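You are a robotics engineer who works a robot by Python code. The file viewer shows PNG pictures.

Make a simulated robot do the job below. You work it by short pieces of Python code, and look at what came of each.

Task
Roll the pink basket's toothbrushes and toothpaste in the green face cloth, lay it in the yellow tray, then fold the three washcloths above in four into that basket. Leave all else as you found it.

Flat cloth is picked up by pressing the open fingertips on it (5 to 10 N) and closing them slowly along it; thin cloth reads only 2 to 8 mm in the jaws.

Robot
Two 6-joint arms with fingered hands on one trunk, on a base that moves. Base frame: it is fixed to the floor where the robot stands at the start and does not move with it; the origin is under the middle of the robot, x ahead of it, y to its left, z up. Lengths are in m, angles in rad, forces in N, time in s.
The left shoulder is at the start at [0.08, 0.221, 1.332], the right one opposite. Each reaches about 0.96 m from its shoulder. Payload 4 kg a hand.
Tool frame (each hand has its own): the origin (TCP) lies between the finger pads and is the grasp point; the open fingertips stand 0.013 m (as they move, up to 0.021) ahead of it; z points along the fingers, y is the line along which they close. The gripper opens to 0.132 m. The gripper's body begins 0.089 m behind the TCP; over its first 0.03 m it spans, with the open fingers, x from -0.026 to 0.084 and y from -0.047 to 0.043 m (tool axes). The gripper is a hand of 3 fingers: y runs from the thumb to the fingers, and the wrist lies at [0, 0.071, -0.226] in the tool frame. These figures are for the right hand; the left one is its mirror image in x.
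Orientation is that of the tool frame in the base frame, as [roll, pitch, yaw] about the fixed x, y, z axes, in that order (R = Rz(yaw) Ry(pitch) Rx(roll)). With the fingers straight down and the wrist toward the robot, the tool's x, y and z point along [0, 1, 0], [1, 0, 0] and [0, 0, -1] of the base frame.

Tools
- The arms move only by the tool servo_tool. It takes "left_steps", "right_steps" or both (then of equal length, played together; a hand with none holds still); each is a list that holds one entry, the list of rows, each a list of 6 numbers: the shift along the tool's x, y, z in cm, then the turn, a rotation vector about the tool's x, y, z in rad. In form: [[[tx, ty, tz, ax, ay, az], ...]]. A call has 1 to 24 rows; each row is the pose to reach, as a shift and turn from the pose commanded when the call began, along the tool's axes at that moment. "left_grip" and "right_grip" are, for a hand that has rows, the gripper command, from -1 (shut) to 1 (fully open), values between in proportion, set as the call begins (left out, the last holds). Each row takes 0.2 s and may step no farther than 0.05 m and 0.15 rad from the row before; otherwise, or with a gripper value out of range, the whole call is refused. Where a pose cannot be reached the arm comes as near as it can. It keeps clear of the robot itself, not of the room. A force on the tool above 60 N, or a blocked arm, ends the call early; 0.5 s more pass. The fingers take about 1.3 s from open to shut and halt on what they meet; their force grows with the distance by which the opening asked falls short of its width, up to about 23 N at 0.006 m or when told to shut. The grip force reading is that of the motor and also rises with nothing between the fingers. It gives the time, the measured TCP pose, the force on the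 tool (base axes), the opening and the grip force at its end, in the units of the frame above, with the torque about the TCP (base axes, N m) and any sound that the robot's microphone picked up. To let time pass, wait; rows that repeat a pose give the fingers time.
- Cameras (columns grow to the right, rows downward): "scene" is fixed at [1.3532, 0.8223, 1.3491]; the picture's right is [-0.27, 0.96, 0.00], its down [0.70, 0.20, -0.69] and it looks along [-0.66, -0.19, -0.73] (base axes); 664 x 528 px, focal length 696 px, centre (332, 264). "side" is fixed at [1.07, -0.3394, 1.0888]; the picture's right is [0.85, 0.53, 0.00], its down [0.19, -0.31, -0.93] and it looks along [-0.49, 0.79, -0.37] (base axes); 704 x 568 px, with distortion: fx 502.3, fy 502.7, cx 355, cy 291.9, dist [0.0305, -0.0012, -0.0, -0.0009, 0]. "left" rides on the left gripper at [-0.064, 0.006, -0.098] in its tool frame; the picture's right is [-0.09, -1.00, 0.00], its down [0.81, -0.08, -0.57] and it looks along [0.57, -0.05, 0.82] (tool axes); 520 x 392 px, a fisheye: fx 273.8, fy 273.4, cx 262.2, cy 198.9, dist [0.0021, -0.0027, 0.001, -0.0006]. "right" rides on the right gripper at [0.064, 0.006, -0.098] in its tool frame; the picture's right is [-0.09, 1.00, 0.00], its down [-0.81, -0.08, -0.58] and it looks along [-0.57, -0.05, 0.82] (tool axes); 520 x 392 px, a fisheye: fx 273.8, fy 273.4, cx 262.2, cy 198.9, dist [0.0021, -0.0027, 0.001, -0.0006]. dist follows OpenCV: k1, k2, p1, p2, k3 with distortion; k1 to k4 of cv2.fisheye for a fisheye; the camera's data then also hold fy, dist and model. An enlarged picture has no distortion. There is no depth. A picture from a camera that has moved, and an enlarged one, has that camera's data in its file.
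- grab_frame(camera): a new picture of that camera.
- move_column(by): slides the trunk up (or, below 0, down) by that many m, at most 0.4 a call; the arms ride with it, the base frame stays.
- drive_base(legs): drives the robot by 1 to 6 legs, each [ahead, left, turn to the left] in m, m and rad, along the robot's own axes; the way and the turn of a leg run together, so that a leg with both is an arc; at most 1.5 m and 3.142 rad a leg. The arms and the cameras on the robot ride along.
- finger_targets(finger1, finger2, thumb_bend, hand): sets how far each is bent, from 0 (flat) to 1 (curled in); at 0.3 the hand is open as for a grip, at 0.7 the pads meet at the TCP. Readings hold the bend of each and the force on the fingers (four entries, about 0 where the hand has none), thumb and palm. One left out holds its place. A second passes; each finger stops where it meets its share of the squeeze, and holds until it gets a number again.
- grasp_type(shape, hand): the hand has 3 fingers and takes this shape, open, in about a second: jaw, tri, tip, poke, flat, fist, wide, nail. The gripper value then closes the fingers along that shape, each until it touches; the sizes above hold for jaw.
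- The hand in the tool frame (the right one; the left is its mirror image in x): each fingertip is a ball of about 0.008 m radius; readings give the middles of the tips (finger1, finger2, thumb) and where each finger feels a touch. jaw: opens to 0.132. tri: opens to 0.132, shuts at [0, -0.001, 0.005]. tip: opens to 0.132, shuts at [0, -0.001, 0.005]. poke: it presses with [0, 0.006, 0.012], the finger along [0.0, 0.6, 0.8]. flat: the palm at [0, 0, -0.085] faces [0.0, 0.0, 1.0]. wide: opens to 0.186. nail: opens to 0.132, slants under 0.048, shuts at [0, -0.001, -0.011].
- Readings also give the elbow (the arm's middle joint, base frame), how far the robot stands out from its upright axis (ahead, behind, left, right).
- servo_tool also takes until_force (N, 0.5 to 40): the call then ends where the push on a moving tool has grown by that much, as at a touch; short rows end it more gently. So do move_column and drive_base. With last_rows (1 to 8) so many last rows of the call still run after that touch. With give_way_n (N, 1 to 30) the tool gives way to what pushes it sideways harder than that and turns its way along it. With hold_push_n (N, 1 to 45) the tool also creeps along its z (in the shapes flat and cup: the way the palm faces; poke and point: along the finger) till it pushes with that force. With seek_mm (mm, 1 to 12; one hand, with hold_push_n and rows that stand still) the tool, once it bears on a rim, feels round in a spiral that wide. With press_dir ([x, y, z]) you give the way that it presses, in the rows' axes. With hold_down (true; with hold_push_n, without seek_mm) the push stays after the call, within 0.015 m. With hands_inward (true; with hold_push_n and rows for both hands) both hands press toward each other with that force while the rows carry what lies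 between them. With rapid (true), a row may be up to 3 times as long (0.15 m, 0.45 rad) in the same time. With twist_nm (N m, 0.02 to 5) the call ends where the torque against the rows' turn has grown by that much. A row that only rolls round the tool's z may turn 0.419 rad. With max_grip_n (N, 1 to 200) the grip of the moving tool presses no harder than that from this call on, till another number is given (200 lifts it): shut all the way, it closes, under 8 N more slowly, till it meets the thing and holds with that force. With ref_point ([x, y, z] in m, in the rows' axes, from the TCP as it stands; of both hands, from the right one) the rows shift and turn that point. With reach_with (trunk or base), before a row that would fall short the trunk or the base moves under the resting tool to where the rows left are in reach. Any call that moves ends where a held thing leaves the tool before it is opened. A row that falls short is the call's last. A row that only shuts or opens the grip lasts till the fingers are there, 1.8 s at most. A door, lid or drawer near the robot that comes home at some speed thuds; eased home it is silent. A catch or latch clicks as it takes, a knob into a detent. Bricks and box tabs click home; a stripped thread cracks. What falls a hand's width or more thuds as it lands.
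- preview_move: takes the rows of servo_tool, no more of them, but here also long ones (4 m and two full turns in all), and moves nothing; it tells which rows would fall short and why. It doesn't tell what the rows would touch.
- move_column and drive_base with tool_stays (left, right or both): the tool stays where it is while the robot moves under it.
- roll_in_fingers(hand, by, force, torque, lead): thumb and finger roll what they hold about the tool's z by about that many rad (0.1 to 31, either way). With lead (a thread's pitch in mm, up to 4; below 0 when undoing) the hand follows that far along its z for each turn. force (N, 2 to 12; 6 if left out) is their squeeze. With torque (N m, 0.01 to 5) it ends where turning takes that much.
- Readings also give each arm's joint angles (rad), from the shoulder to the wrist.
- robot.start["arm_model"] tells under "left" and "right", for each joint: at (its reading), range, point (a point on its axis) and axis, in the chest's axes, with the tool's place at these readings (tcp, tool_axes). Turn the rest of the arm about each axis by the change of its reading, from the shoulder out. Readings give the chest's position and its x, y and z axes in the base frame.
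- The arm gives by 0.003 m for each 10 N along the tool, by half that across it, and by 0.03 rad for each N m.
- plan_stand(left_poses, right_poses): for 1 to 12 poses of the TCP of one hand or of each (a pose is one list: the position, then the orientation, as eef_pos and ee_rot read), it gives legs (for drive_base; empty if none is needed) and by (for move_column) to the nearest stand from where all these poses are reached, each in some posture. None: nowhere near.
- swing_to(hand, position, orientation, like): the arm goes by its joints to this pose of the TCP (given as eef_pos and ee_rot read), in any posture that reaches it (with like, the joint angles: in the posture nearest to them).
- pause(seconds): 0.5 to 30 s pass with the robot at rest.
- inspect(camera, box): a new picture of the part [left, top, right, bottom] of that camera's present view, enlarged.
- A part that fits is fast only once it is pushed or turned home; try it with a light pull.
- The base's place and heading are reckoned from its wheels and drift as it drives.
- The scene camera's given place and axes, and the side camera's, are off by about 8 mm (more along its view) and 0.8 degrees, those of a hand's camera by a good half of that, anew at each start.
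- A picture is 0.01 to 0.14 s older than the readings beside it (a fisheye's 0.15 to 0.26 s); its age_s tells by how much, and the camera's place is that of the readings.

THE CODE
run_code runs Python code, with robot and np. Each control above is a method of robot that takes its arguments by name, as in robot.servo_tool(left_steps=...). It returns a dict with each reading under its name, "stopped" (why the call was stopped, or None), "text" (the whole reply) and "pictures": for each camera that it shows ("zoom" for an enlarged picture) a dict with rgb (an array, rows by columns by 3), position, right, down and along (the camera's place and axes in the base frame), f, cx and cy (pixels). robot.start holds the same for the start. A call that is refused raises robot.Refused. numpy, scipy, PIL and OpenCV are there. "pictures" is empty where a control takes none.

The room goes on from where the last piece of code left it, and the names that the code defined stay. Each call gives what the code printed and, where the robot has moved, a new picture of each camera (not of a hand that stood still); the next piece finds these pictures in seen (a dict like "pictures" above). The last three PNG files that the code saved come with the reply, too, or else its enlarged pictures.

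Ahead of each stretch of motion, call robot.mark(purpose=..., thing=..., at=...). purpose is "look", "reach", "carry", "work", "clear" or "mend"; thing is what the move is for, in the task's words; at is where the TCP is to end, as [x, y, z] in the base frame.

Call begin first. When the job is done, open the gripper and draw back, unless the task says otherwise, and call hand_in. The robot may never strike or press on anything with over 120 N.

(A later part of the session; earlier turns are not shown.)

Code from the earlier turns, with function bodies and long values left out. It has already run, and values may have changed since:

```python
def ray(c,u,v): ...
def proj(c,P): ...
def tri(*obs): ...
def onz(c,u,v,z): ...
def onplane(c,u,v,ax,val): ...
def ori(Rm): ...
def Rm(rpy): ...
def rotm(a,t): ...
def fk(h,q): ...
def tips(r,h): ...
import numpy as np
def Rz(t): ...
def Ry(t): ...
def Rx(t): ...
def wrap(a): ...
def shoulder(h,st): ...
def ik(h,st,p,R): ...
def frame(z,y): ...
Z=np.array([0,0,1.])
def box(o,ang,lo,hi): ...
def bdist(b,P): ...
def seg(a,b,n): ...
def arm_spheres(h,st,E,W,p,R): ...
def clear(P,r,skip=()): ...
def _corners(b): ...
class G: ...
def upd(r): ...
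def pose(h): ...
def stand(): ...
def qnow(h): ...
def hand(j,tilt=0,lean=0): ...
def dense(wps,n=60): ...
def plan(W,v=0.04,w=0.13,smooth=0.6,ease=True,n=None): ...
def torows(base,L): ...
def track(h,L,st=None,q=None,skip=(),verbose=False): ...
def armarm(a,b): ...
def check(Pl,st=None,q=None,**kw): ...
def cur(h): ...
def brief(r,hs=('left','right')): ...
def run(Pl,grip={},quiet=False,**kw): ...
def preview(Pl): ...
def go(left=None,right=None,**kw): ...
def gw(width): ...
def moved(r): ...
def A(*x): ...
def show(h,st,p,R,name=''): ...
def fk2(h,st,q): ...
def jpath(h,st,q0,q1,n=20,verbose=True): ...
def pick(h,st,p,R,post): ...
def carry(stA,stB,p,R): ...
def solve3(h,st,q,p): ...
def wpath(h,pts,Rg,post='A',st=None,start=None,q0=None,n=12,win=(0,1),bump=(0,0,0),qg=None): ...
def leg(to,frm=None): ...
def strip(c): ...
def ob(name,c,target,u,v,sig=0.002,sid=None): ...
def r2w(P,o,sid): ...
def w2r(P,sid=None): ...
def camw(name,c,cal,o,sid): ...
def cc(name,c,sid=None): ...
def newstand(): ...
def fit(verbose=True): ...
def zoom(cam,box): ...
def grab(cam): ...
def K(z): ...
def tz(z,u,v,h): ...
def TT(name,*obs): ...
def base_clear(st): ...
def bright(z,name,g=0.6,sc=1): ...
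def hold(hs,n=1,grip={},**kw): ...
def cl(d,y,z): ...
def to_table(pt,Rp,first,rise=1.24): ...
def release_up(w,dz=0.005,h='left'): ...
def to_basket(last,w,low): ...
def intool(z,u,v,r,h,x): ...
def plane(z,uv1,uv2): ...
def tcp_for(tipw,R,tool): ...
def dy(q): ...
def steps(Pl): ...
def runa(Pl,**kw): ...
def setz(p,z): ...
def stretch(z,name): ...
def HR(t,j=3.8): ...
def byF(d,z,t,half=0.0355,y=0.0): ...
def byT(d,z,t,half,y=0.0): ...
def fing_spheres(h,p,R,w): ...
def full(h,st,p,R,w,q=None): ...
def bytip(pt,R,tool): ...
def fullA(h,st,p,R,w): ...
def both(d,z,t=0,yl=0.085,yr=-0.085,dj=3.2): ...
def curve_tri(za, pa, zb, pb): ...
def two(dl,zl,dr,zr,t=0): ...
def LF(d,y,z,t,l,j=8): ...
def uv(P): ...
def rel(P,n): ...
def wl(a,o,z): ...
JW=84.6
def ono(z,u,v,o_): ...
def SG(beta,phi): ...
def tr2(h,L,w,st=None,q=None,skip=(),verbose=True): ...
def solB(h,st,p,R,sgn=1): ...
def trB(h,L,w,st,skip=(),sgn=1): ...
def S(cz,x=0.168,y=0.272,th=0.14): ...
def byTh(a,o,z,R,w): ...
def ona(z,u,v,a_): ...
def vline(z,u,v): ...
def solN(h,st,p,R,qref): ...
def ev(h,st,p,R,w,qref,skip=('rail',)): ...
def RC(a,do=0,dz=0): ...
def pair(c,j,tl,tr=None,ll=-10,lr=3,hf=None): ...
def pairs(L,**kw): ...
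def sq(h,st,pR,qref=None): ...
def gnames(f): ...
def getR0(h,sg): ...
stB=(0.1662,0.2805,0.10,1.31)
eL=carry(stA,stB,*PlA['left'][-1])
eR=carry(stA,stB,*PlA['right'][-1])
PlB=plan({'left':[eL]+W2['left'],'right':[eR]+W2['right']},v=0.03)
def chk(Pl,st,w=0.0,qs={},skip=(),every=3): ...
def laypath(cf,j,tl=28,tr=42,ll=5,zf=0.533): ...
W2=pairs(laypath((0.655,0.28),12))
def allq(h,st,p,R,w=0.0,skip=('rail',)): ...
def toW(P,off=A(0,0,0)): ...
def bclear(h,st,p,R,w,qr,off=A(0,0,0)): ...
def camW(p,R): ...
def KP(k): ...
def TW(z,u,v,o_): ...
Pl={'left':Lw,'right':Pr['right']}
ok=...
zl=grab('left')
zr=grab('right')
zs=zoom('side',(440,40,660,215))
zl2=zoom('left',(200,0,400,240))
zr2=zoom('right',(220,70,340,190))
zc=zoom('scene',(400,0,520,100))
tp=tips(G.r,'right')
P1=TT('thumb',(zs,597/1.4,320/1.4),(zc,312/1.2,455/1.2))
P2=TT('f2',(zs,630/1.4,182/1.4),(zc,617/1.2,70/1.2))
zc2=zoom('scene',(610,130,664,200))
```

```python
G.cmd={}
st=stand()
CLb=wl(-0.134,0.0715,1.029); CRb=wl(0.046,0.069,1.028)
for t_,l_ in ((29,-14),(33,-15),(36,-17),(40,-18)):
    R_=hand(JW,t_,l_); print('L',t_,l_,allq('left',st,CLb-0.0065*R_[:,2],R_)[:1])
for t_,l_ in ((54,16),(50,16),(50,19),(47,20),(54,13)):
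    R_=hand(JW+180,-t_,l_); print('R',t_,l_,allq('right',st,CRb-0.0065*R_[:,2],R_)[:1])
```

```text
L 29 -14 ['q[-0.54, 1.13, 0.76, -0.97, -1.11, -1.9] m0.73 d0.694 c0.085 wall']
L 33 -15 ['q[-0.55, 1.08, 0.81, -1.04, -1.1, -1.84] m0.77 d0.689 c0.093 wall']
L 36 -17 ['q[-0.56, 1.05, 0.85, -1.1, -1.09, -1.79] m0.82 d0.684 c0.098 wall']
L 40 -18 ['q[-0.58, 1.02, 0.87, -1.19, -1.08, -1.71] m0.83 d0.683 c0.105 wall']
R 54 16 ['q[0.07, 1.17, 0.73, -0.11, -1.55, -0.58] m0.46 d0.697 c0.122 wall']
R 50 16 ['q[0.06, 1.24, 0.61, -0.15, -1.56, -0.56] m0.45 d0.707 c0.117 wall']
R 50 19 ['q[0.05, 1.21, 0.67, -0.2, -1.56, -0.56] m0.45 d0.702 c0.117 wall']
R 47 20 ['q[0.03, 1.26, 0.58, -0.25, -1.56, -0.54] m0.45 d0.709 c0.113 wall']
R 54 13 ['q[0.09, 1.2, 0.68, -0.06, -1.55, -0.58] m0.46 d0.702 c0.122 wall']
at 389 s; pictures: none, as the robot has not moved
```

```python
RLb=hand(JW,38,-12); RRb=hand(JW+180,-52,16)
pLb=CLb-0.0065*RLb[:,2]; pRb=CRb-0.0065*RRb[:,2]
Pl=go(left=[(pLb-0.055*RLb[:,2],RLb),(pLb-0.025*RLb[:,2],RLb),(pLb,RLb)],right=[(pRb-0.055*RRb[:,2],hand(JW+180,-54,16)),(pRb-0.025*RRb[:,2],RRb),(pRb,RRb)],v=0.018)
print(steps(Pl)); chk(Pl,st,w=0.045,skip=('rail',)); check(Pl,skip=('rail',)); preview(Pl)
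def railgap(h,L,w,o_,z_):
    out=[]
    for p_,R_ in L:
        Pf,rf=fing_spheres(h,p_,R_,w); Q=toW(Pf)
        out.append(round(float((np.hypot(Q[:,1]-o_,Q[:,2]-z_)-rf-0.013).min()),3))
    return out
print(railgap('left',Pl['left'],0.045,0.0715,1.029),railgap('right',Pl['right'],0.045,0.069,1.028))
```

```text
[np.float64(0.016650317692777254), 0.038038253196198885]
left 11 rows; unreachable [] margin 0.73 jump 0.05 reach 0.694 arm 0.101 wall@10 fing 0.039 wall@10 q [-0.58, 1.09, 0.0, 0.76, -1.18, -1.09, -1.79]
right 11 rows; unreachable [] margin 0.09 jump 0.07 reach 0.702 arm 0.120 wall@10 fing 0.042 wall@10 q [0.07, 1.2, 0.0, 0.67, -0.13, -1.56, -0.57]
left 11 rows {'ok': np.True_, 'clear': (0.101, 'wall', 10), 'margin': 0.725, 'jump': 0.09, 'q': array([-0.5797,  1.086 ,  0.    ,  0.7602, -1.1763, -1.0903, -1.7918])}
right 11 rows {'ok': np.True_, 'clear': (0.12, 'wall', 10), 'margin': 0.087, 'jump': 0.12, 'q': array([ 0.0676,  1.2047,  0.    ,  0.6745, -0.1318, -1.5573, -0.5696])}
 arm-arm -0.002
preview: every row is in reach
left fingertips at the last pose, as now bent (base frame): [[0.679, 0.931, 1.009], [0.702, 0.928, 1.014], [0.687, 0.977, 1.049]]
right fingertips at the last pose, as now bent (base frame): [[0.853, 0.958, 1.049], [0.876, 0.956, 1.056], [0.874, 0.918, 1.007]]
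[0.099, 0.087, 0.075, 0.064, 0.054, 0.046, 0.036, 0.024, 0.014, 0.008, 0.007] [0.123, 0.107, 0.091, 0.076, 0.061, 0.047, 0.034, 0.021, 0.01, 0.005, 0.005]
at 389 s; pictures: scene, side
```

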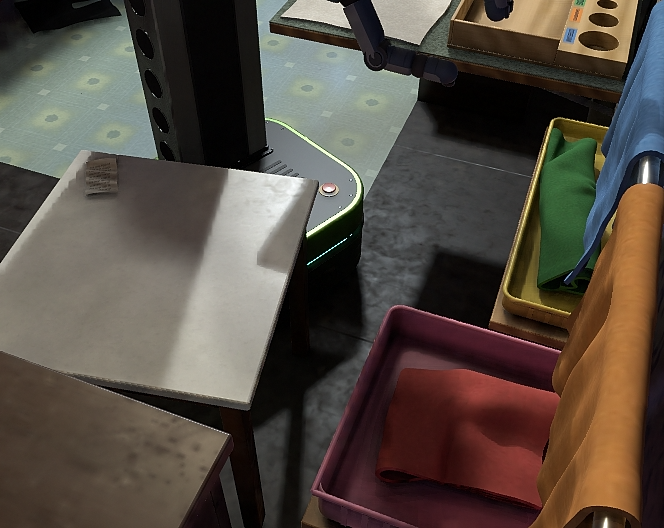

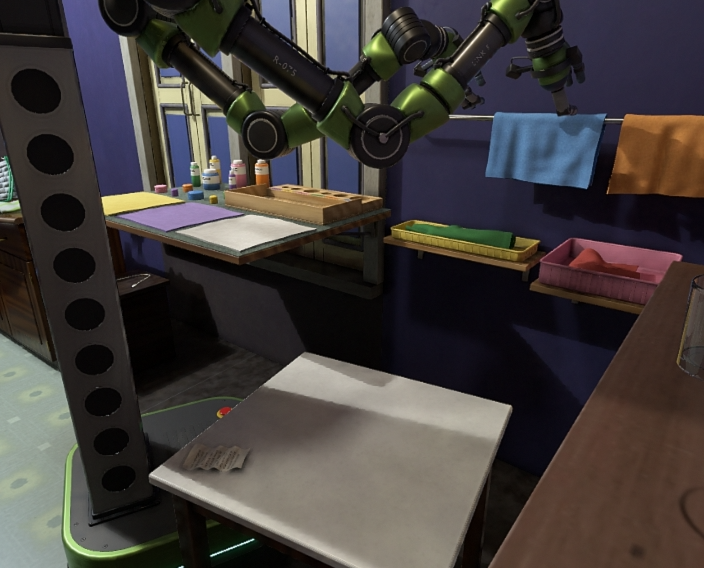

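```python
def aa(Pl,st,w=0.045,qs={}):
    out=[]; qr={h:qs.get(h,qnow(h)[4:]) for h in Pl}
    for i in range(len(Pl['left'])):
        S_={}
        for h in Pl:
            p_,R_=Pl[h][i]; s=solN(h,st,p_,R_,qr[h]); qr[h]=s[0][4:]
            Pa,ra=arm_spheres(h,st,s[2],s[3],p_,R_); S_[h]=(Pa,ra)
        D=np.linalg.norm(S_['left'][0][:,None]-S_['right'][0][None],axis=2)-S_['left'][1][:,None]-S_['right'][1][None]
        k=np.unravel_index(D.argmin(),D.shape); out.append((round(float(D.min()),3),int(k[0]),int(k[1])))
    return out,S_
o_,S_=aa(Pl,st); print(o_)
Pa,ra=S_['right']; print(np.round(np.c_[(Pa-pRb)@RRb,ra][19:],3))
```

```text
[(0.063, 19, 14), (0.053, 19, 14), (0.043, 19, 14), (0.033, 19, 14), (0.023, 19, 15), (0.012, 19, 15), (0.003, 19, 15), (-0.001, 19, 15), (-0.002, 19, 14), (-0.002, 19, 14), (-0.001, 19, 14)]
[[-0.     0.071 -0.226  0.06 ]
 [-0.     0.045 -0.19   0.045]
 [-0.     0.02  -0.155  0.047]
 [ 0.     0.    -0.115  0.045]
 [ 0.064  0.006 -0.1    0.027]]
at 389 s; pictures: none, as the robot has not moved
```

```python
RLb=hand(JW,34,-19); pLb=CLb-0.0065*RLb[:,2]
Pl=go(left=[(pLb-0.055*RLb[:,2],RLb),(pLb-0.025*RLb[:,2],RLb),(pLb,RLb)],right=[(pRb-0.055*RRb[:,2],hand(JW+180,-54,15)),(pRb-0.025*RRb[:,2],RRb),(pRb,RRb)],v=0.018)
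print(steps(Pl)); chk(Pl,st,w=0.045,skip=('rail',)); o_,_=aa(Pl,st); print(o_); preview(Pl)
print(railgap('left',Pl['left'],0.045,0.0715,1.029))
if min(x[0] for x in o_)>0.012:
    robot.mark(purpose='reach',thing='blue washcloth',at=[float(x) for x in pLb])
    run(Pl)
    zs=zoom('side',(460,60,640,210)); bright(zs,'b_side.png',0.6,1.2)
    zl=grab('left'); bright(zl,'b_left.png',0.6,2); zr=grab('right'); bright(zr,'b_right.png',0.6,2)
```

```text
[np.float64(0.016650317692777254), 0.03363961821009138]
left 11 rows; unreachable [] margin 0.79 jump 0.05 reach 0.681 arm 0.094 wall@10 fing 0.038 wall@10 q [-0.55, 1.04, 0.0, 0.88, -1.04, -1.09, -1.8]
right 11 rows; unreachable [] margin 0.09 jump 0.07 reach 0.702 arm 0.120 wall@10 fing 0.042 wall@10 q [0.07, 1.2, 0.0, 0.67, -0.13, -1.56, -0.57]
[(0.066, 19, 14), (0.061, 19, 14), (0.056, 19, 14), (0.051, 19, 14), (0.046, 19, 14), (0.04, 19, 15), (0.034, 19, 15), (0.027, 19, 15), (0.022, 19, 14), (0.021, 19, 14), (0.02, 19, 14)]
preview: every row is in reach
left fingertips at the last pose, as now bent (base frame): [[0.681, 0.929, 1.009], [0.703, 0.927, 1.017], [0.685, 0.979, 1.046]]
right fingertips at the last pose, as now bent (base frame): [[0.853, 0.958, 1.049], [0.876, 0.956, 1.056], [0.874, 0.918, 1.007]]
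[0.099, 0.086, 0.073, 0.062, 0.052, 0.043, 0.034, 0.023, 0.013, 0.008, 0.006]
  left miss [0.0002 0.0012 0.0003] 0.002
  right miss [0.0004 0.0002 0.0007] 0.007
t 392.3 stopped: None chest [0.1671, 0.2821, 1.2495]
  left [0.688, 0.9512, 1.0344] F [-0.4, 0.9, 0.7] w 0.0457 g 0.1 q [-0.557, 1.042, 0.0, 0.88, -1.045, -1.084, -1.799]
  right [0.8681, 0.9342, 1.0325] F [-0.3, 0.0, -0.2] w 0.0446 g 0.1 q [0.073, 1.201, 0.0, 0.695, -0.127, -1.569, -0.571]
  | left joints allow a turn about the tool's z of: [0.873, -0.524]
  | right joints allow a turn about the tool's z of: [1.396, -2.269]
  | stops so far: 1
at 392 s; pictures: scene, right, left, side, b_side.png, b_left.png, b_right.png
```

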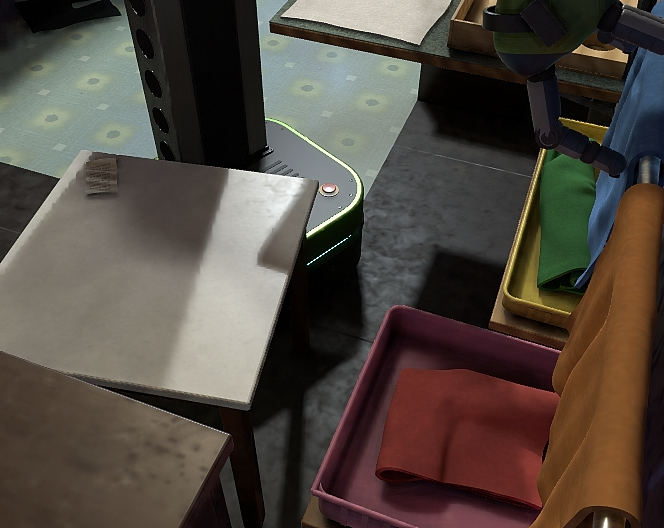

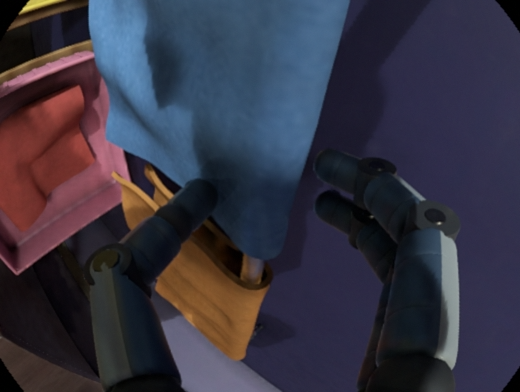

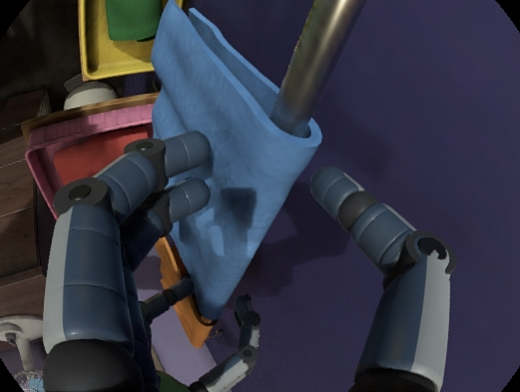

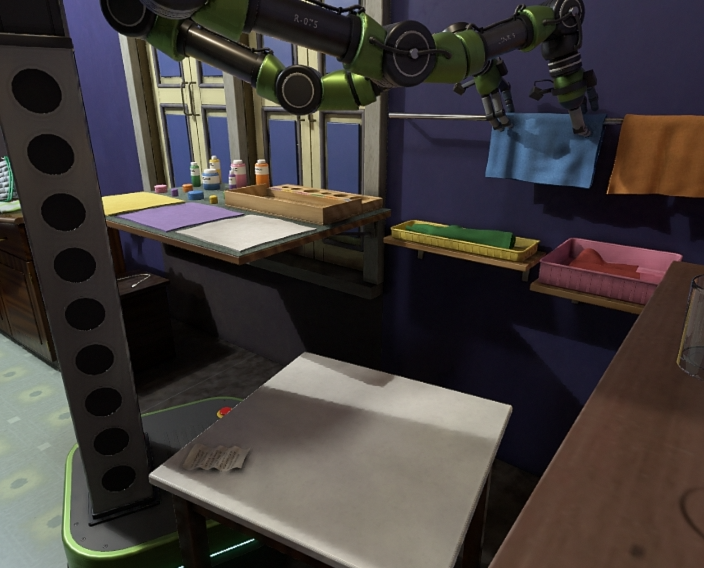

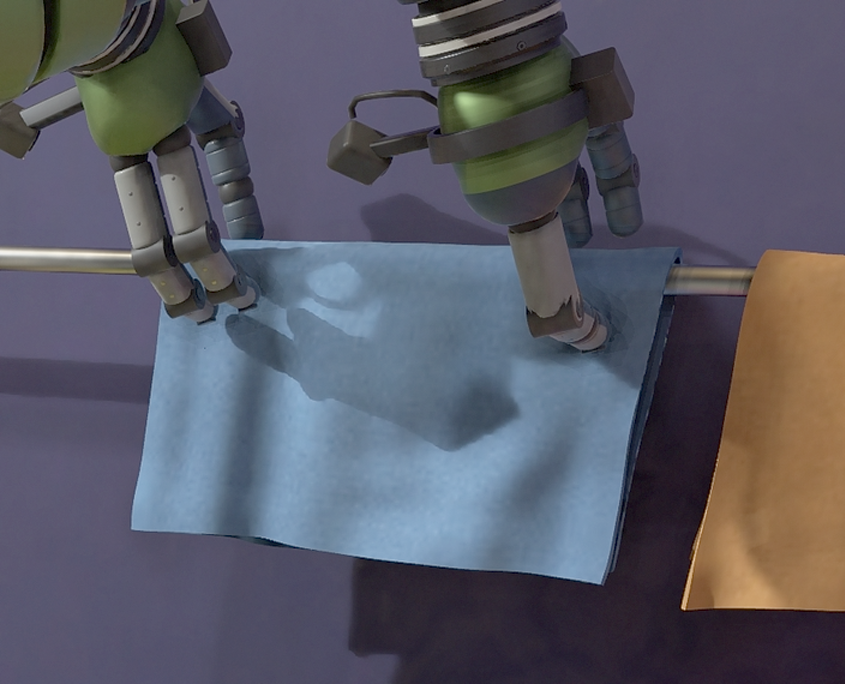

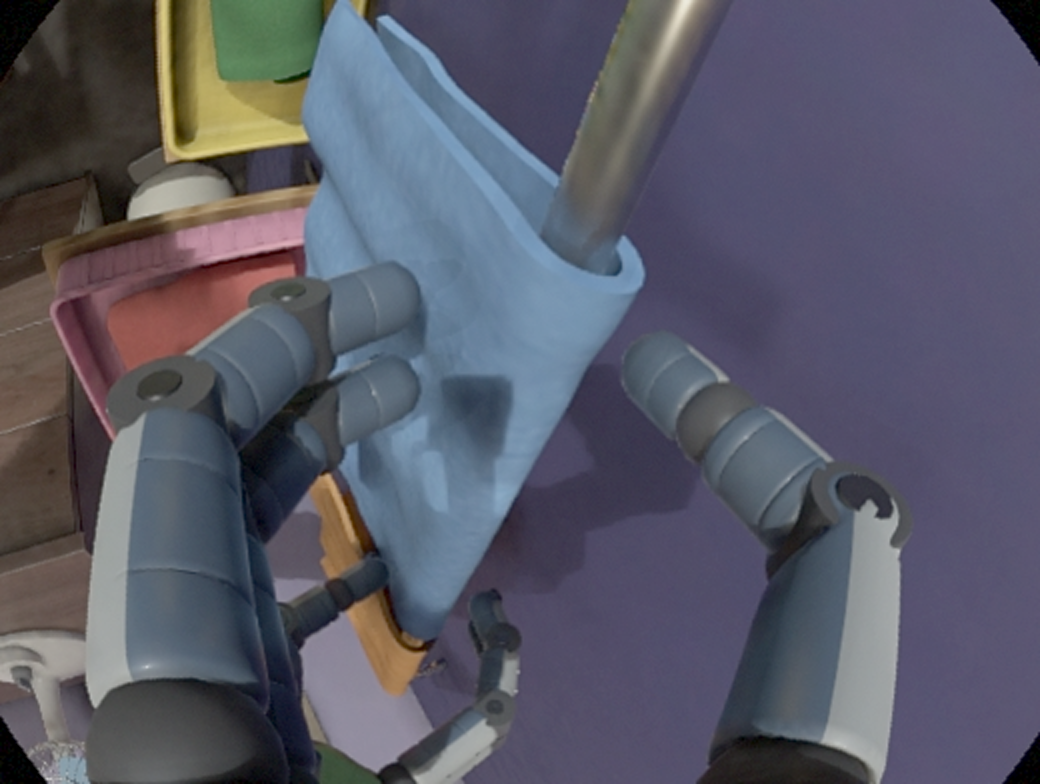

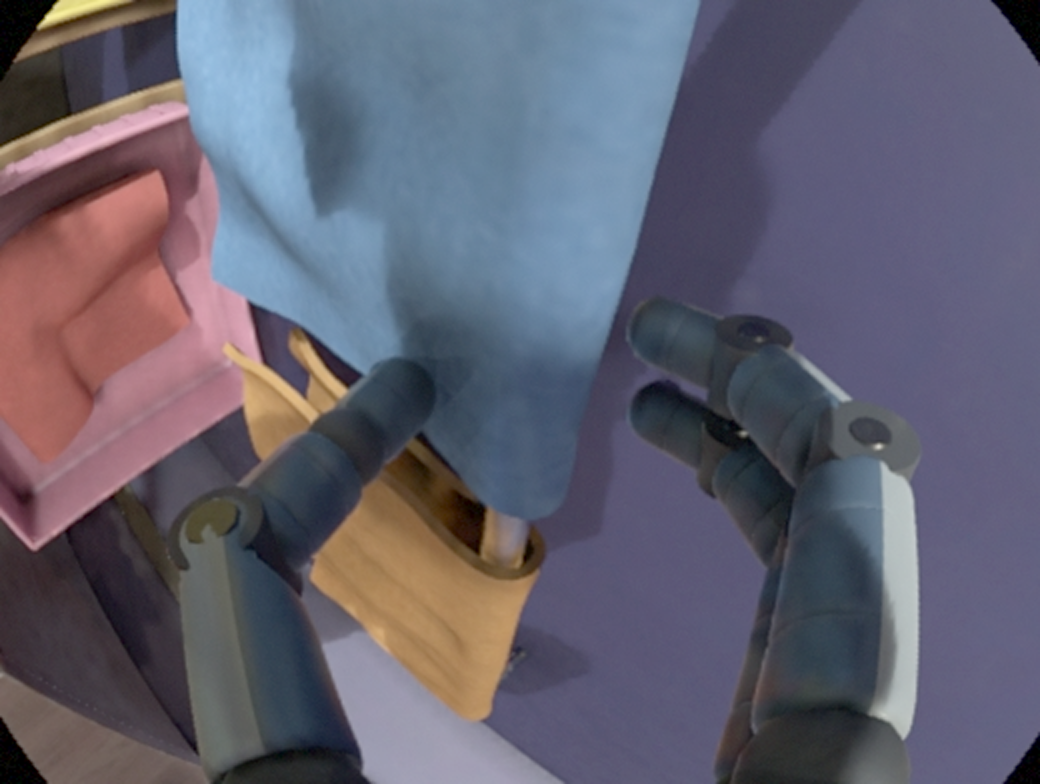

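```python
pl,Rl=cur('left'); pr,Rr=cur('right')
run({'left':[(pl,Rl)]*3,'right':[(pr,Rr)]*3},grip={'left':-1,'right':-1},max_grip_n=6)
print(G.r['left_fingertips'],G.r['right_fingertips'])
S_=[0.0025*(i+1) for i in range(9)]
if max(np.abs(G.r['left_ft_force']).max(),np.abs(G.r['right_ft_force']).max())<8:
    run({'left':[(pl-Rl[:,2]*s,Rl) for s in S_],'right':[(pr-Rr[:,2]*s,Rr) for s in S_]},max_grip_n=7)
print(G.r['left_fingertips'],G.r['right_fingertips'])
zs=zoom('side',(460,60,640,210)); bright(zs,'b_side.png',0.6,1.2)
zl=grab('left'); bright(zl,'b_left.png',0.6,2); zr=grab('right'); bright(zr,'b_right.png',0.6,2)
```

```text
left miss [ 0.0002 -0.0017 -0.0001] 0.003
  right miss [0.0002 0.0009 0.0005] 0.009
t 394.3 stopped: None chest [0.1656, 0.2823, 1.2501]
  left [0.688, 0.9483, 1.034] F [-1.0, -3.4, 0.2] w 0.0135 g 0.2 q [-0.557, 1.04, 0.0, 0.881, -1.045, -1.084, -1.799]
  right [0.8679, 0.9349, 1.0323] F [-0.9, 2.1, 2.2] w 0.0131 g 5.8 q [0.073, 1.203, 0.0, 0.689, -0.126, -1.566, -0.569]
  | left joints allow a turn about the tool's z of: [0.873, -0.524]
  | right joints allow a turn about the tool's z of: [1.396, -2.269]
  | stops so far: 1
[[-0.0122, 0.012, 0.0066], [0.0118, 0.017, 0.0058], [-0.0004, -0.0205, 0.0056]] [[0.0117, 0.0191, 0.0053], [-0.012, 0.0139, 0.0062], [0.0002, -0.0187, 0.0055]]
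  left miss [-0.0001  0.0014 -0.0013] 0.003
  right miss [ 0.0009  0.0002 -0.0013] 0.006
t 396.7 stopped: None chest [0.1663, 0.2818, 1.2506]
  left [0.6804, 0.9394, 1.0504] F [-0.7, 0.0, -0.5] w 0.0109 g 6.8 q [-0.567, 1.014, 0.0, 0.988, -1.018, -1.134, -1.871]
  right [0.8632, 0.9169, 1.0439] F [0.1, -0.6, 0.2] w 0.0107 g 6.3 q [0.082, 1.134, 0.0, 0.874, -0.126, -1.681, -0.592]
  | left joints allow a turn about the tool's z of: [0.873, -0.873]
  | right joints allow a turn about the tool's z of: [3.665, -2.269]
  | stops so far: 1
[[-0.0122, 0.0048, 0.0039], [0.012, 0.0076, 0.0039], [0.0002, -0.0141, 0.0024]] [[0.0121, 0.0105, 0.004], [-0.0122, 0.0068, 0.0037], [-0.0002, -0.0121, 0.0022]]
at 397 s; pictures: scene, right, left, side, b_side.png, b_left.png, b_right.png
```

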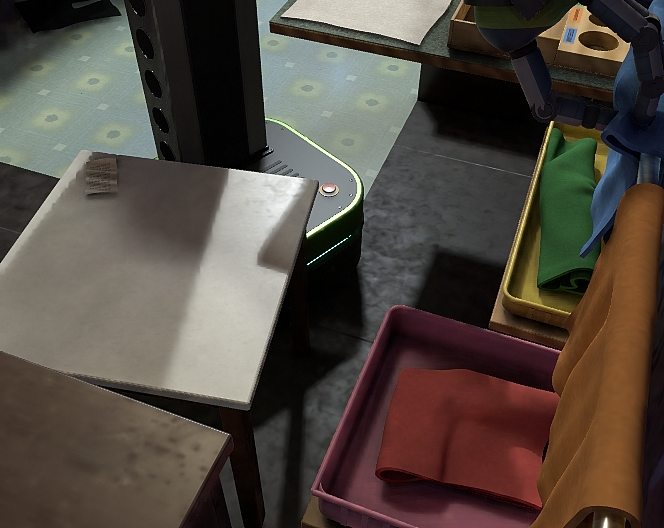

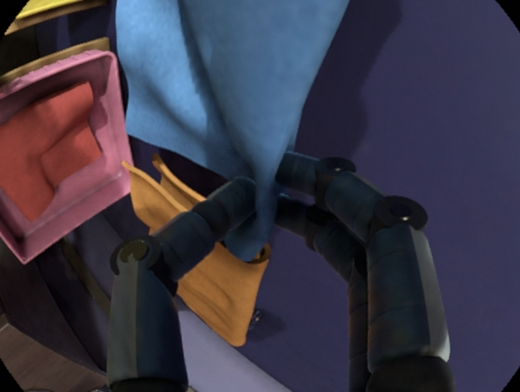

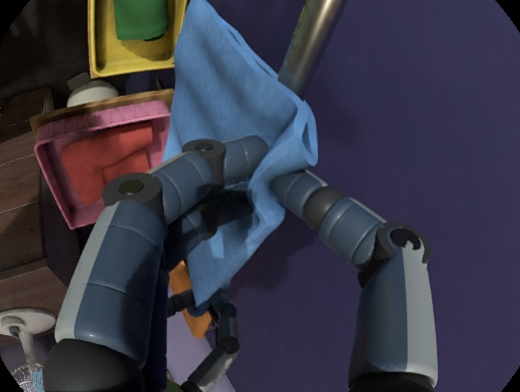

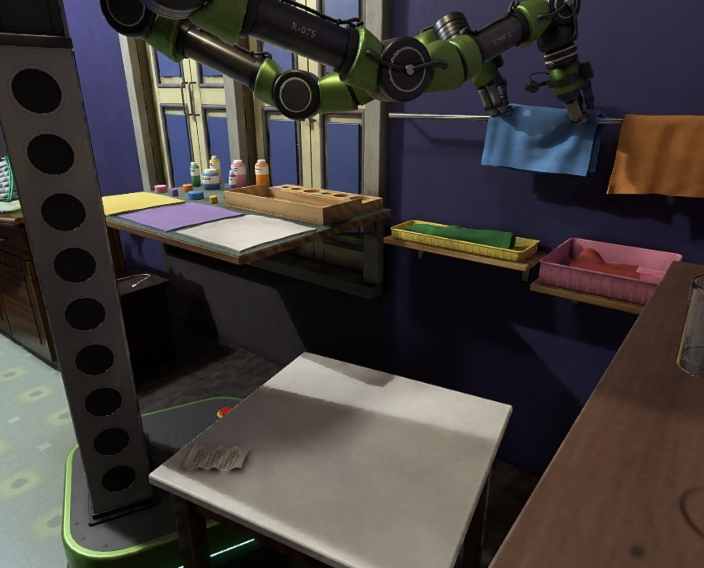

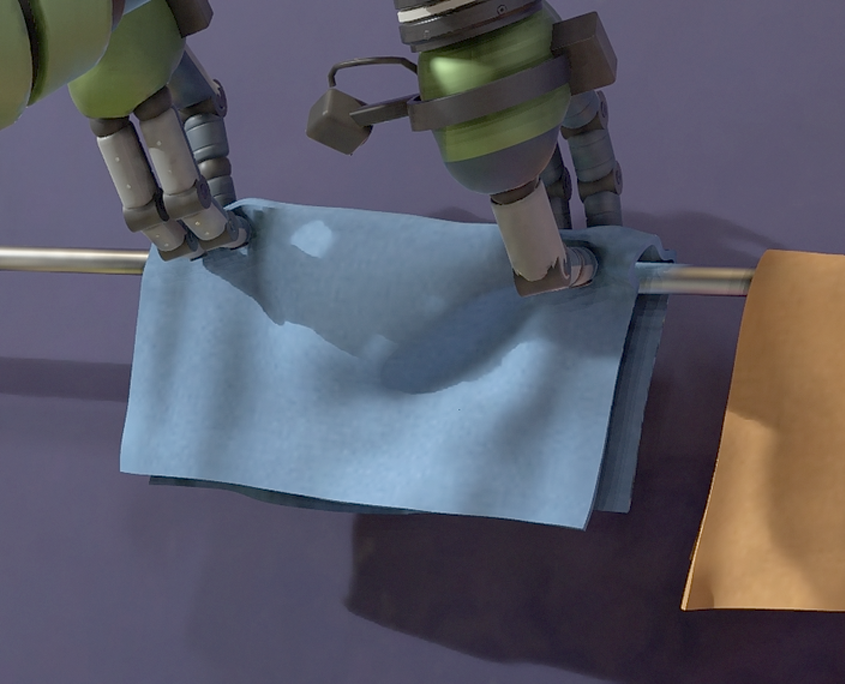

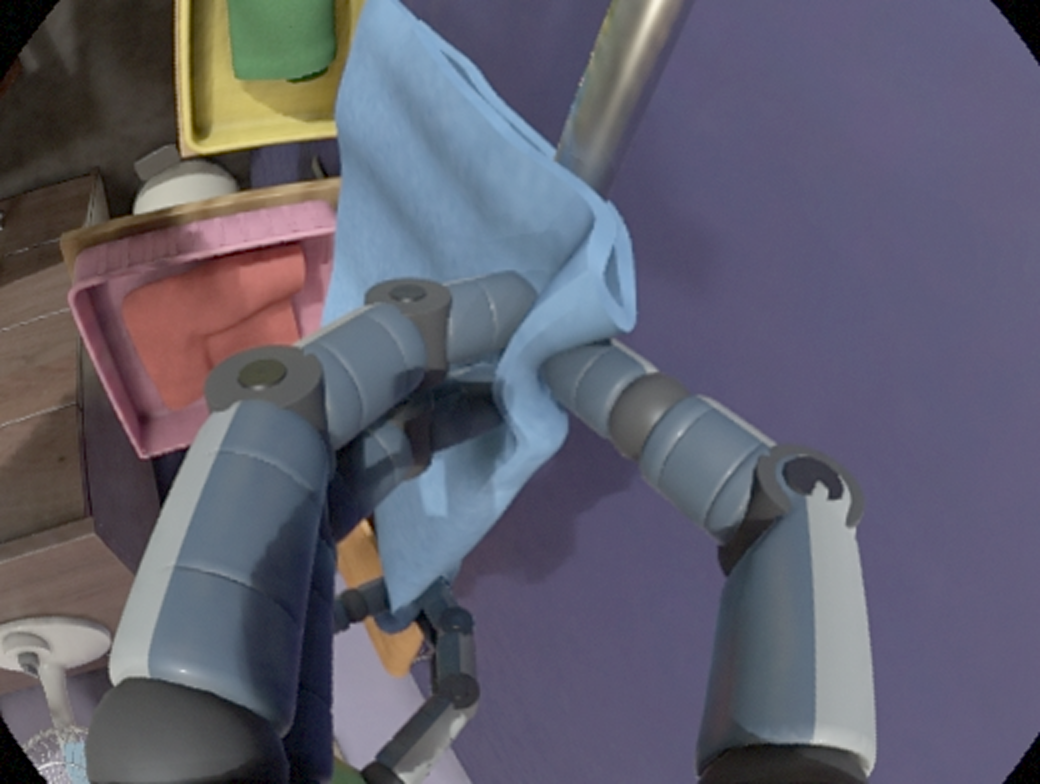

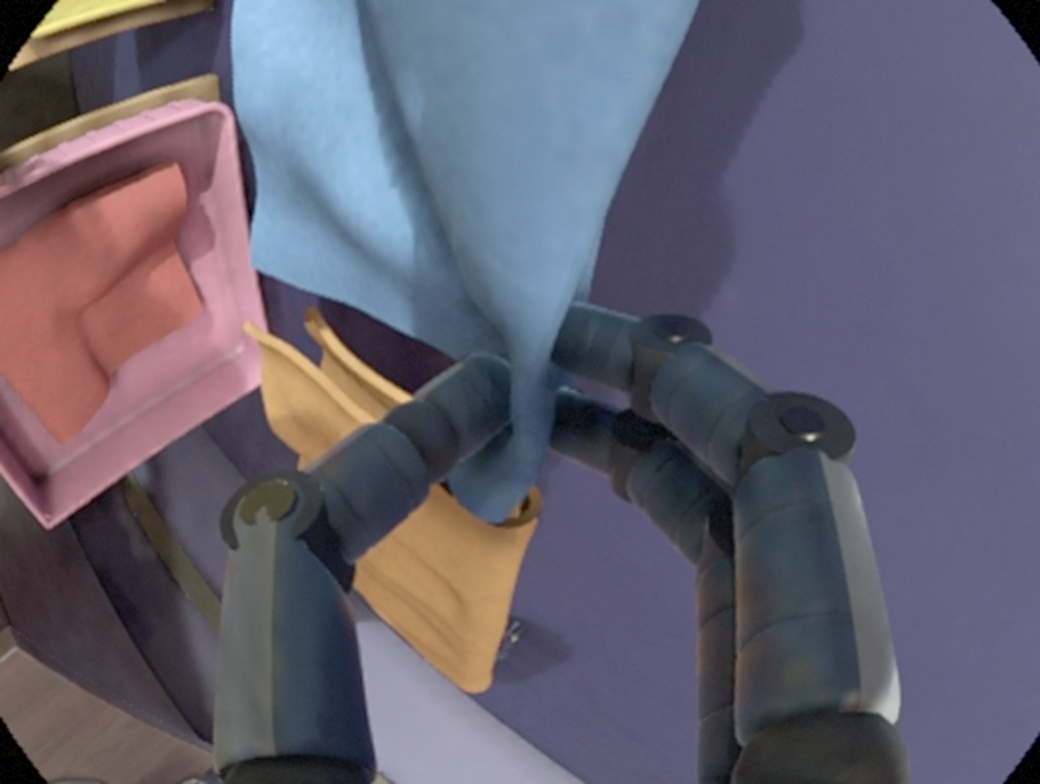

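```python
G.cmd={}
st=stand(); pl,Rl=pose('left'); pr,Rr=pose('right')
half=0.091
a0,o0,z0=uv((pl+pr)/2); print(a0,o0,z0)
s1=st[:3]+(1.31,); dzc=1.31-st[3]
W=pairs([(wl(a0-0.02,o0+0.04,z0+dzc+0.025),JW,37,57,-17,14),(wl(a0-0.06,o0+0.12,z0+dzc+0.04),JW,41,62,-14,9)])
PlA=plan({'left':[(pl+Z*dzc,Rl)]+W['left'],'right':[(pr+Z*dzc,Rr)]+W['right']},v=0.02)
chk(PlA,s1,skip=('rail',)); print(aa(PlA,s1)[0])
stB=(0.166,0.278,0.10,1.31)
eL=carry(s1,stB,*PlA['left'][-1]); eR=carry(s1,stB,*PlA['right'][-1]); print(eL[0],eR[0])
W2=pairs([(A(0.865,0.255,0.93),22,37,54,-4,5)]+laypath((0.655,0.28),12))
PlB=plan({'left':[eL]+W2['left'],'right':[eR]+W2['right']},v=0.03,smooth=0.4)
chk(PlB,stB); print(aa(PlB,stB)[0])
```

```text
-0.0501 0.089 1.0472
left 9 rows; unreachable [] margin 0.64 jump 0.04 reach 0.661 arm 0.114 wall@0 fing 0.071 wall@0 q [-0.74, 0.76, 0.0, 1.54, -1.17, -1.37, -2.13]
right 9 rows; unreachable [7, 8] margin 0.00 jump 0.06 reach 0.674 arm 0.145 wall@0 fing 0.080 wall@0 q [0.15, 0.83, 0.0, 1.57, 0.07, -2.0, -0.59]
Traceback (most recent call last):
  File "code208", line 8, in <module>
    chk(PlA,s1,skip=('rail',)); print(aa(PlA,s1)[0])
                                      ~~^^^^^^^^
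  File "code205", line 6, in aa
    p_,R_=Pl[h][i]; s=solN(h,st,p_,R_,qr[h]); qr[h]=s[0][4:]
                                                    ~^^^
TypeError: 'NoneType' object is not subscriptable
at 397 s; pictures: none, as the robot has not moved
```

```python
W=pairs([(wl(a0-0.01,o0+0.045,z0+dzc+0.015),JW,37,58,-17,15),(wl(a0-0.03,o0+0.125,z0+dzc+0.02),JW,40,66,-15,11)])
PlA=plan({'left':[(pl+Z*dzc,Rl)]+W['left'],'right':[(pr+Z*dzc,Rr)]+W['right']},v=0.02)
chk(PlA,s1,skip=('rail',)); print(aa(PlA,s1)[0])
eL=carry(s1,stB,*PlA['left'][-1]); eR=carry(s1,stB,*PlA['right'][-1]); print(eL[0],eR[0])
W2=pairs([(A(0.885,0.225,0.94),23,37,56,-5,6)]+laypath((0.655,0.28),12))
PlB=plan({'left':[eL]+W2['left'],'right':[eR]+W2['right']},v=0.03,smooth=0.4)
chk(PlB,stB); print(aa(PlB,stB)[0])
```

```text
left 9 rows; unreachable [] margin 0.65 jump 0.04 reach 0.662 arm 0.115 wall@0 fing 0.071 wall@0 q [-0.76, 0.79, 0.0, 1.42, -1.19, -1.36, -2.03]
right 9 rows; unreachable [] margin 0.10 jump 0.05 reach 0.674 arm 0.146 wall@0 fing 0.081 wall@0 q [0.22, 0.74, 0.0, 1.65, 0.15, -1.91, -0.64]
[(0.024, 19, 14), (0.023, 19, 14), (0.023, 19, 15), (0.024, 19, 15), (0.027, 19, 15), (0.03, 19, 15), (0.034, 19, 15), (0.036, 19, 15), (0.037, 19, 15)]
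[0.877  0.2249 1.1266] [0.9727 0.0701 1.1266]
left 26 rows; unreachable [] margin 0.66 jump 0.21 reach 0.687 arm 0.048 desk@25 fing 0.014 table@25 q [-0.74, 0.08, 0.0, 0.82, -1.67, -0.81, -1.1]
right 26 rows; unreachable [] margin 0.10 jump 0.26 reach 0.659 arm 0.072 table@25 fing 0.014 table@25 q [-0.25, 0.0, 0.0, 1.1, -0.06, -1.08, 0.17]
[(0.037, 19, 15), (0.036, 19, 15), (0.036, 19, 15), (0.036, 19, 15), (0.037, 19, 15), (0.039, 19, 15), (0.041, 19, 15), (0.044, 19, 15), (0.047, 19, 15), (0.048, 22, 23), (0.046, 22, 23), (0.043, 22, 23), (0.041, 22, 23), (0.04, 22, 23), (0.038, 22, 23), (0.037, 22, 23), (0.037, 22, 23), (0.037, 22, 23), (0.037, 22, 23), (0.037, 22, 23), (0.037, 22, 23), (0.037, 22, 23), (0.037, 22, 23), (0.037, 22, 23), (0.037, 22, 23), (0.037, 22, 23)]
at 397 s; pictures: none, as the robot has not moved
```

```python
robot.mark(purpose='carry',thing='blue washcloth',at=[float(x) for x in PlB['left'][-1][0]])
run({'left':[(pl+Z*0.004,Rl),(pl+Z*0.008,Rl)],'right':[(pr+Z*0.005,Rr),(pr+Z*0.010,Rr)]},max_grip_n=15,quiet=True)
moved(robot.move_column(by=1.31-stand()[3]))
PlA=go(left=W['left'],right=W['right'],v=0.02)
chk(PlA,stand(),skip=('rail',)); preview(PlA)
run(PlA)
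zs=zoom('side',(440,20,660,210)); bright(zs,'b_side.png',0.6,1.2)
```

```text
t 399.7 stopped: None chest [0.1664, 0.2827, 1.3094]
  left [0.6806, 0.9391, 1.1172] F [0.3, 0.9, -0.9] w 0.0068 g 15.0 q [-0.567, 1.025, 0.0, 0.991, -1.012, -1.141, -1.883]
  right [0.8621, 0.9166, 1.1143] F [-0.6, 0.1, 0.1] w 0.0078 g 14.9 q [0.082, 1.147, 0.0, 0.876, -0.126, -1.695, -0.593]
  | stops so far: 1
[0.1644, 0.2727, 1.023]
left 9 rows; unreachable [] margin 0.65 jump 0.03 reach 0.662 arm 0.115 wall@0 fing 0.072 wall@0 q [-0.76, 0.79, 0.0, 1.43, -1.19, -1.36, -2.03]
right 9 rows; unreachable [] margin 0.10 jump 0.04 reach 0.672 arm 0.146 wall@0 fing 0.082 wall@0 q [0.22, 0.74, 0.0, 1.65, 0.15, -1.91, -0.64]
preview: every row is in reach
left fingertips at the last pose, as now bent (base frame): [[0.63, 0.816, 1.119], [0.653, 0.812, 1.124], [0.639, 0.825, 1.134]]
right fingertips at the last pose, as now bent (base frame): [[0.809, 0.807, 1.132], [0.833, 0.805, 1.134], [0.823, 0.796, 1.118]]
  left miss [-0.     -0.0016  0.0015] 0.009
  right miss [ 0.0004 -0.0004  0.0008] 0.009
t 402.2 stopped: None chest [0.1665, 0.2804, 1.3093]
  left [0.6395, 0.8135, 1.1281] F [0.3, 0.7, -0.6] w 0.0067 g 14.9 q [-0.757, 0.799, 0.0, 1.426, -1.182, -1.363, -2.026]
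  right [0.8211, 0.7975, 1.1274] F [0.1, 0.0, 0.4] w 0.0071 g 14.9 q [0.223, 0.745, 0.0, 1.648, 0.14, -1.915, -0.642]
  | left joints allow a turn about the tool's z of: [0.873, -1.047]
  | right joints allow a turn about the tool's z of: [3.665, -2.269]
  | stops so far: 1
at 402 s; pictures: scene, right, left, side, b_side.png
```

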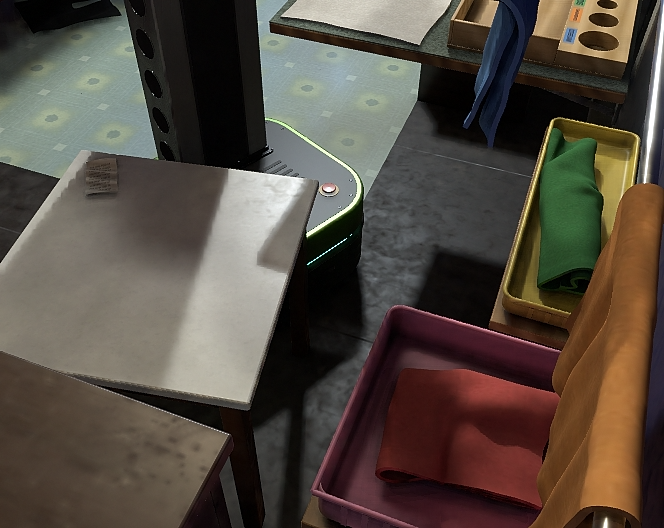

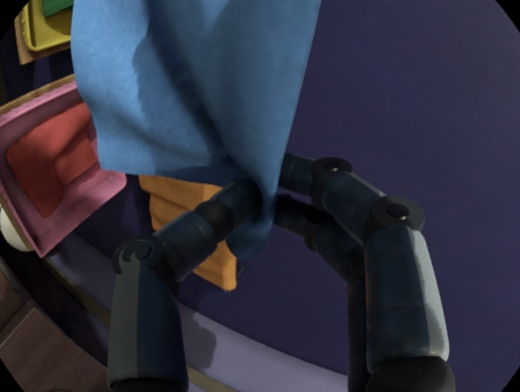

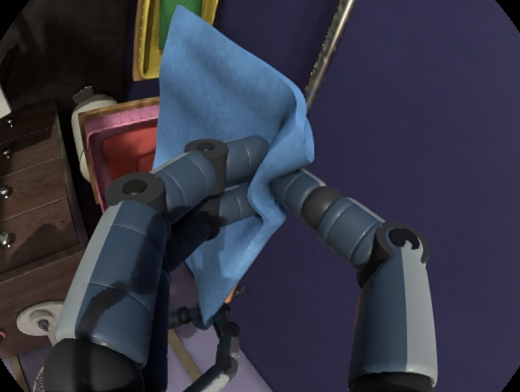

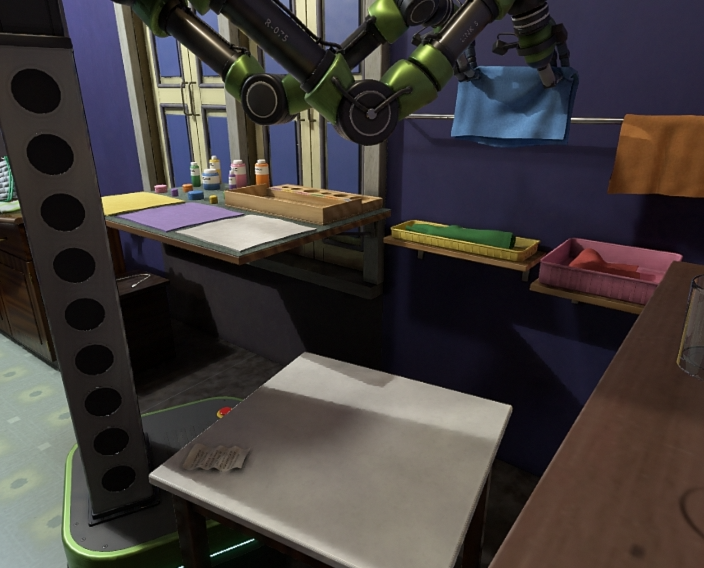

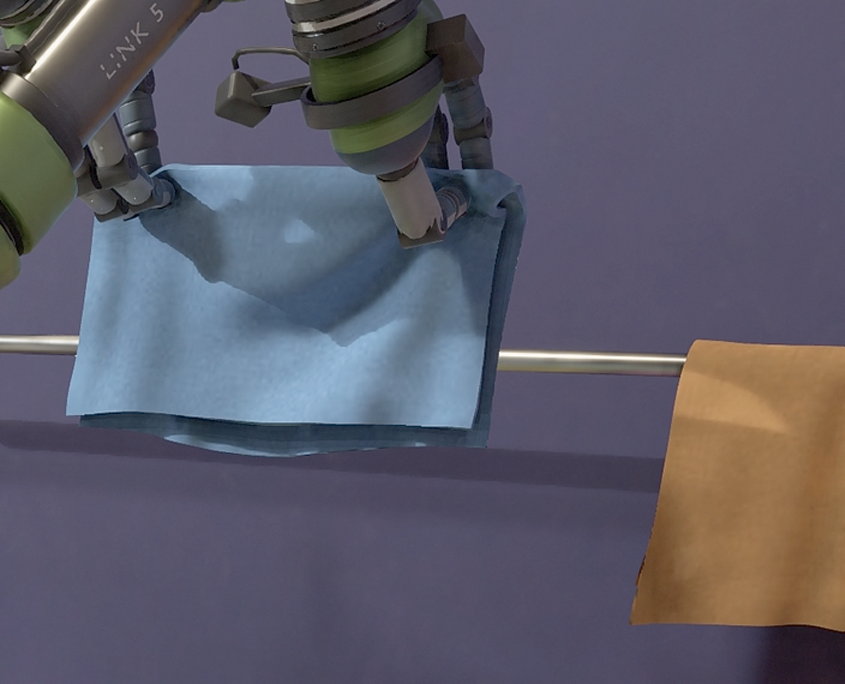

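```python
moved(robot.drive_base(legs=[[0,0,0.10-stand()[2]]])); newstand()
st=stand(); print(st,base_clear(st))
W2=pairs([(A(0.885,0.225,0.94),23,37,56,-5,6)]+laypath((0.655,0.285),12))
Pl=go(left=W2['left'],right=W2['right'],v=0.031,smooth=0.4)
chk(Pl,st); print(min(aa(Pl,st)[0])); preview(Pl)
print([np.round((a[0]+b[0])/2,3).tolist() for a,b in zip(Pl['left'],Pl['right'])])
print([round(float(np.linalg.norm(a[0]-b[0])),4) for a,b in zip(Pl['left'],Pl['right'])])
```

```text
t 407.3 stopped: None chest [0.1689, 0.2766, 1.3091]
  left [0.8787, 0.2313, 1.1275] F [0.3, -0.1, -0.4] w 0.0058 g 15.3 q [-0.757, 0.799, 0.0, 1.426, -1.182, -1.363, -2.026]
  right [0.9775, 0.0783, 1.1278] F [-0.8, 0.7, 0.1] w 0.0059 g 15.5 q [0.223, 0.745, 0.0, 1.648, 0.14, -1.915, -0.642]
  | stops so far: 1
[0.1591, 0.2785, 0.118]
(0.1689, 0.2766, 0.118, 1.3091) (0.013, 0.042)
left 26 rows; unreachable [] margin 0.66 jump 0.11 reach 0.685 arm 0.045 desk@25 fing 0.014 table@25 q [-0.74, 0.07, 0.0, 0.85, -1.68, -0.79, -1.1]
right 26 rows; unreachable [] margin 0.09 jump 0.07 reach 0.655 arm 0.072 table@25 fing 0.014 table@25 q [-0.26, -0.01, 0.0, 1.12, -0.07, -1.08, 0.2]
(0.036, 19, 15)
preview: every row is in reach
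left fingertips at the last pose, as now bent (base frame): [[0.634, 0.386, 0.527], [0.637, 0.362, 0.525], [0.649, 0.376, 0.536]]
right fingertips at the last pose, as now bent (base frame): [[0.682, 0.209, 0.534], [0.687, 0.185, 0.534], [0.671, 0.193, 0.524]]
[[0.925, 0.16, 1.114], [0.919, 0.17, 1.087], [0.913, 0.18, 1.06], [0.906, 0.19, 1.033], [0.9, 0.2, 1.006], [0.894, 0.211, 0.979], [0.888, 0.221, 0.952], [0.881, 0.232, 0.925], [0.874, 0.244, 0.899], [0.867, 0.256, 0.873], [0.86, 0.268, 0.847], [0.853, 0.28, 0.821], [0.846, 0.292, 0.795], [0.84, 0.304, 0.769], [0.833, 0.316, 0.743], [0.828, 0.321, 0.715], [0.825, 0.321, 0.686], [0.818, 0.32, 0.659], [0.797, 0.315, 0.64], [0.774, 0.31, 0.621], [0.752, 0.306, 0.602], [0.73, 0.301, 0.583], [0.708, 0.296, 0.563], [0.684, 0.291, 0.547], [0.664, 0.287, 0.538], [0.655, 0.285, 0.533]]
[0.1819, 0.1816, 0.1815, 0.1814, 0.1814, 0.1816, 0.1818, 0.1818, 0.1815, 0.1813, 0.1812, 0.1812, 0.1813, 0.1815, 0.1818, 0.182, 0.182, 0.182, 0.182, 0.182, 0.182, 0.182, 0.182, 0.182, 0.182, 0.182]
at 407 s; pictures: scene, right, left, side
```

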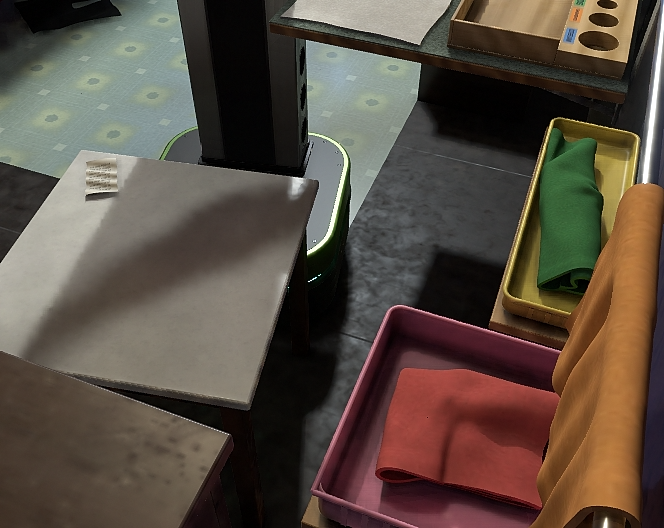

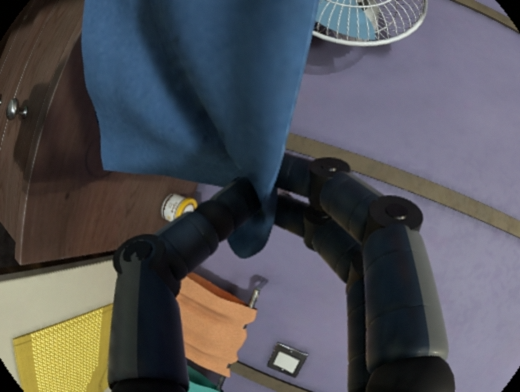

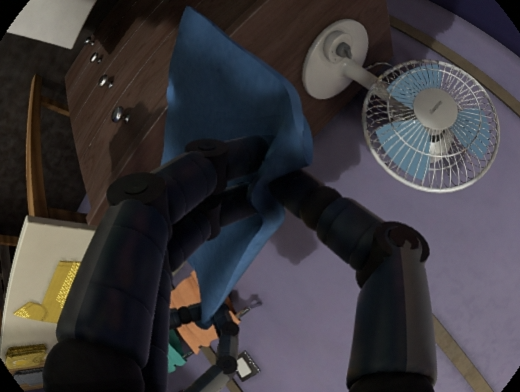

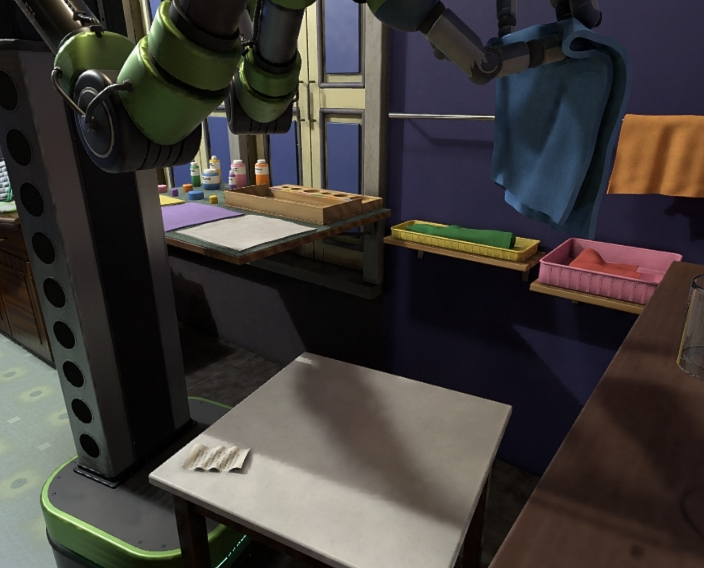

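```python
Pa_=go(left=W2['left'],right=W2['right'],v=0.029,smooth=0.4)
n_=len(Pa_['left']); print(n_)
# quicker through the free air, same pace on the table
idx=np.r_[np.round(np.linspace(0,n_-12,13)).astype(int),np.arange(n_-11,n_)]
Pl={h:[Pa_[h][i] for i in idx] for h in Pa_}
print(len(idx),idx,steps(Pl))
if steps(Pl)[0]>0.049:
    Pl=go(left=W2['left'],right=W2['right'],n=24,smooth=0.4)
print(steps(Pl))
robot.mark(purpose='carry',thing='blue washcloth',at=[float(x) for x in Pl['left'][-1][0]])
run(Pl)
zs=zoom('side',(230,370,490,560)); bright(zs,'b_side.png',0.7,1)
zc=zoom('scene',(0,170,300,420)); bright(zc,'b_scene.png',0.7,1.3)
```

```text
27
24 [ 0  1  2  4  5  6  8  9 10 11 12 14 15 16 17 18 19 20 21 22 23 24 25 26] [np.float64(0.057162681655436774), 0.07544478673672447]
[np.float64(0.032375478644686796), 0.04273010395222897]
  left miss [ 0.0018 -0.0002  0.0005] 0.002
  right miss [ 0.0019 -0.0011 -0.0003] 0.003
t 413.5 stopped: None chest [0.1643, 0.2774, 1.309]
  left [0.6379, 0.3738, 0.5335] F [-0.5, -1.5, 0.2] w 0.0053 g 15.2 q [-0.73, 0.084, 0.0, 0.824, -1.686, -0.785, -1.096]
  right [0.6758, 0.1949, 0.5327] F [0.2, 0.4, 0.4] w 0.0054 g 14.8 q [-0.248, 0.005, 0.0, 1.1, -0.065, -1.073, 0.182]
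  | left joints allow a turn about the tool's z of: [0.873, -5.236]
  | right joints allow a turn about the tool's z of: [2.618, -3.142]
  | stops so far: 1
at 413 s; pictures: scene, right, left, side, b_side.png, b_scene.png
```

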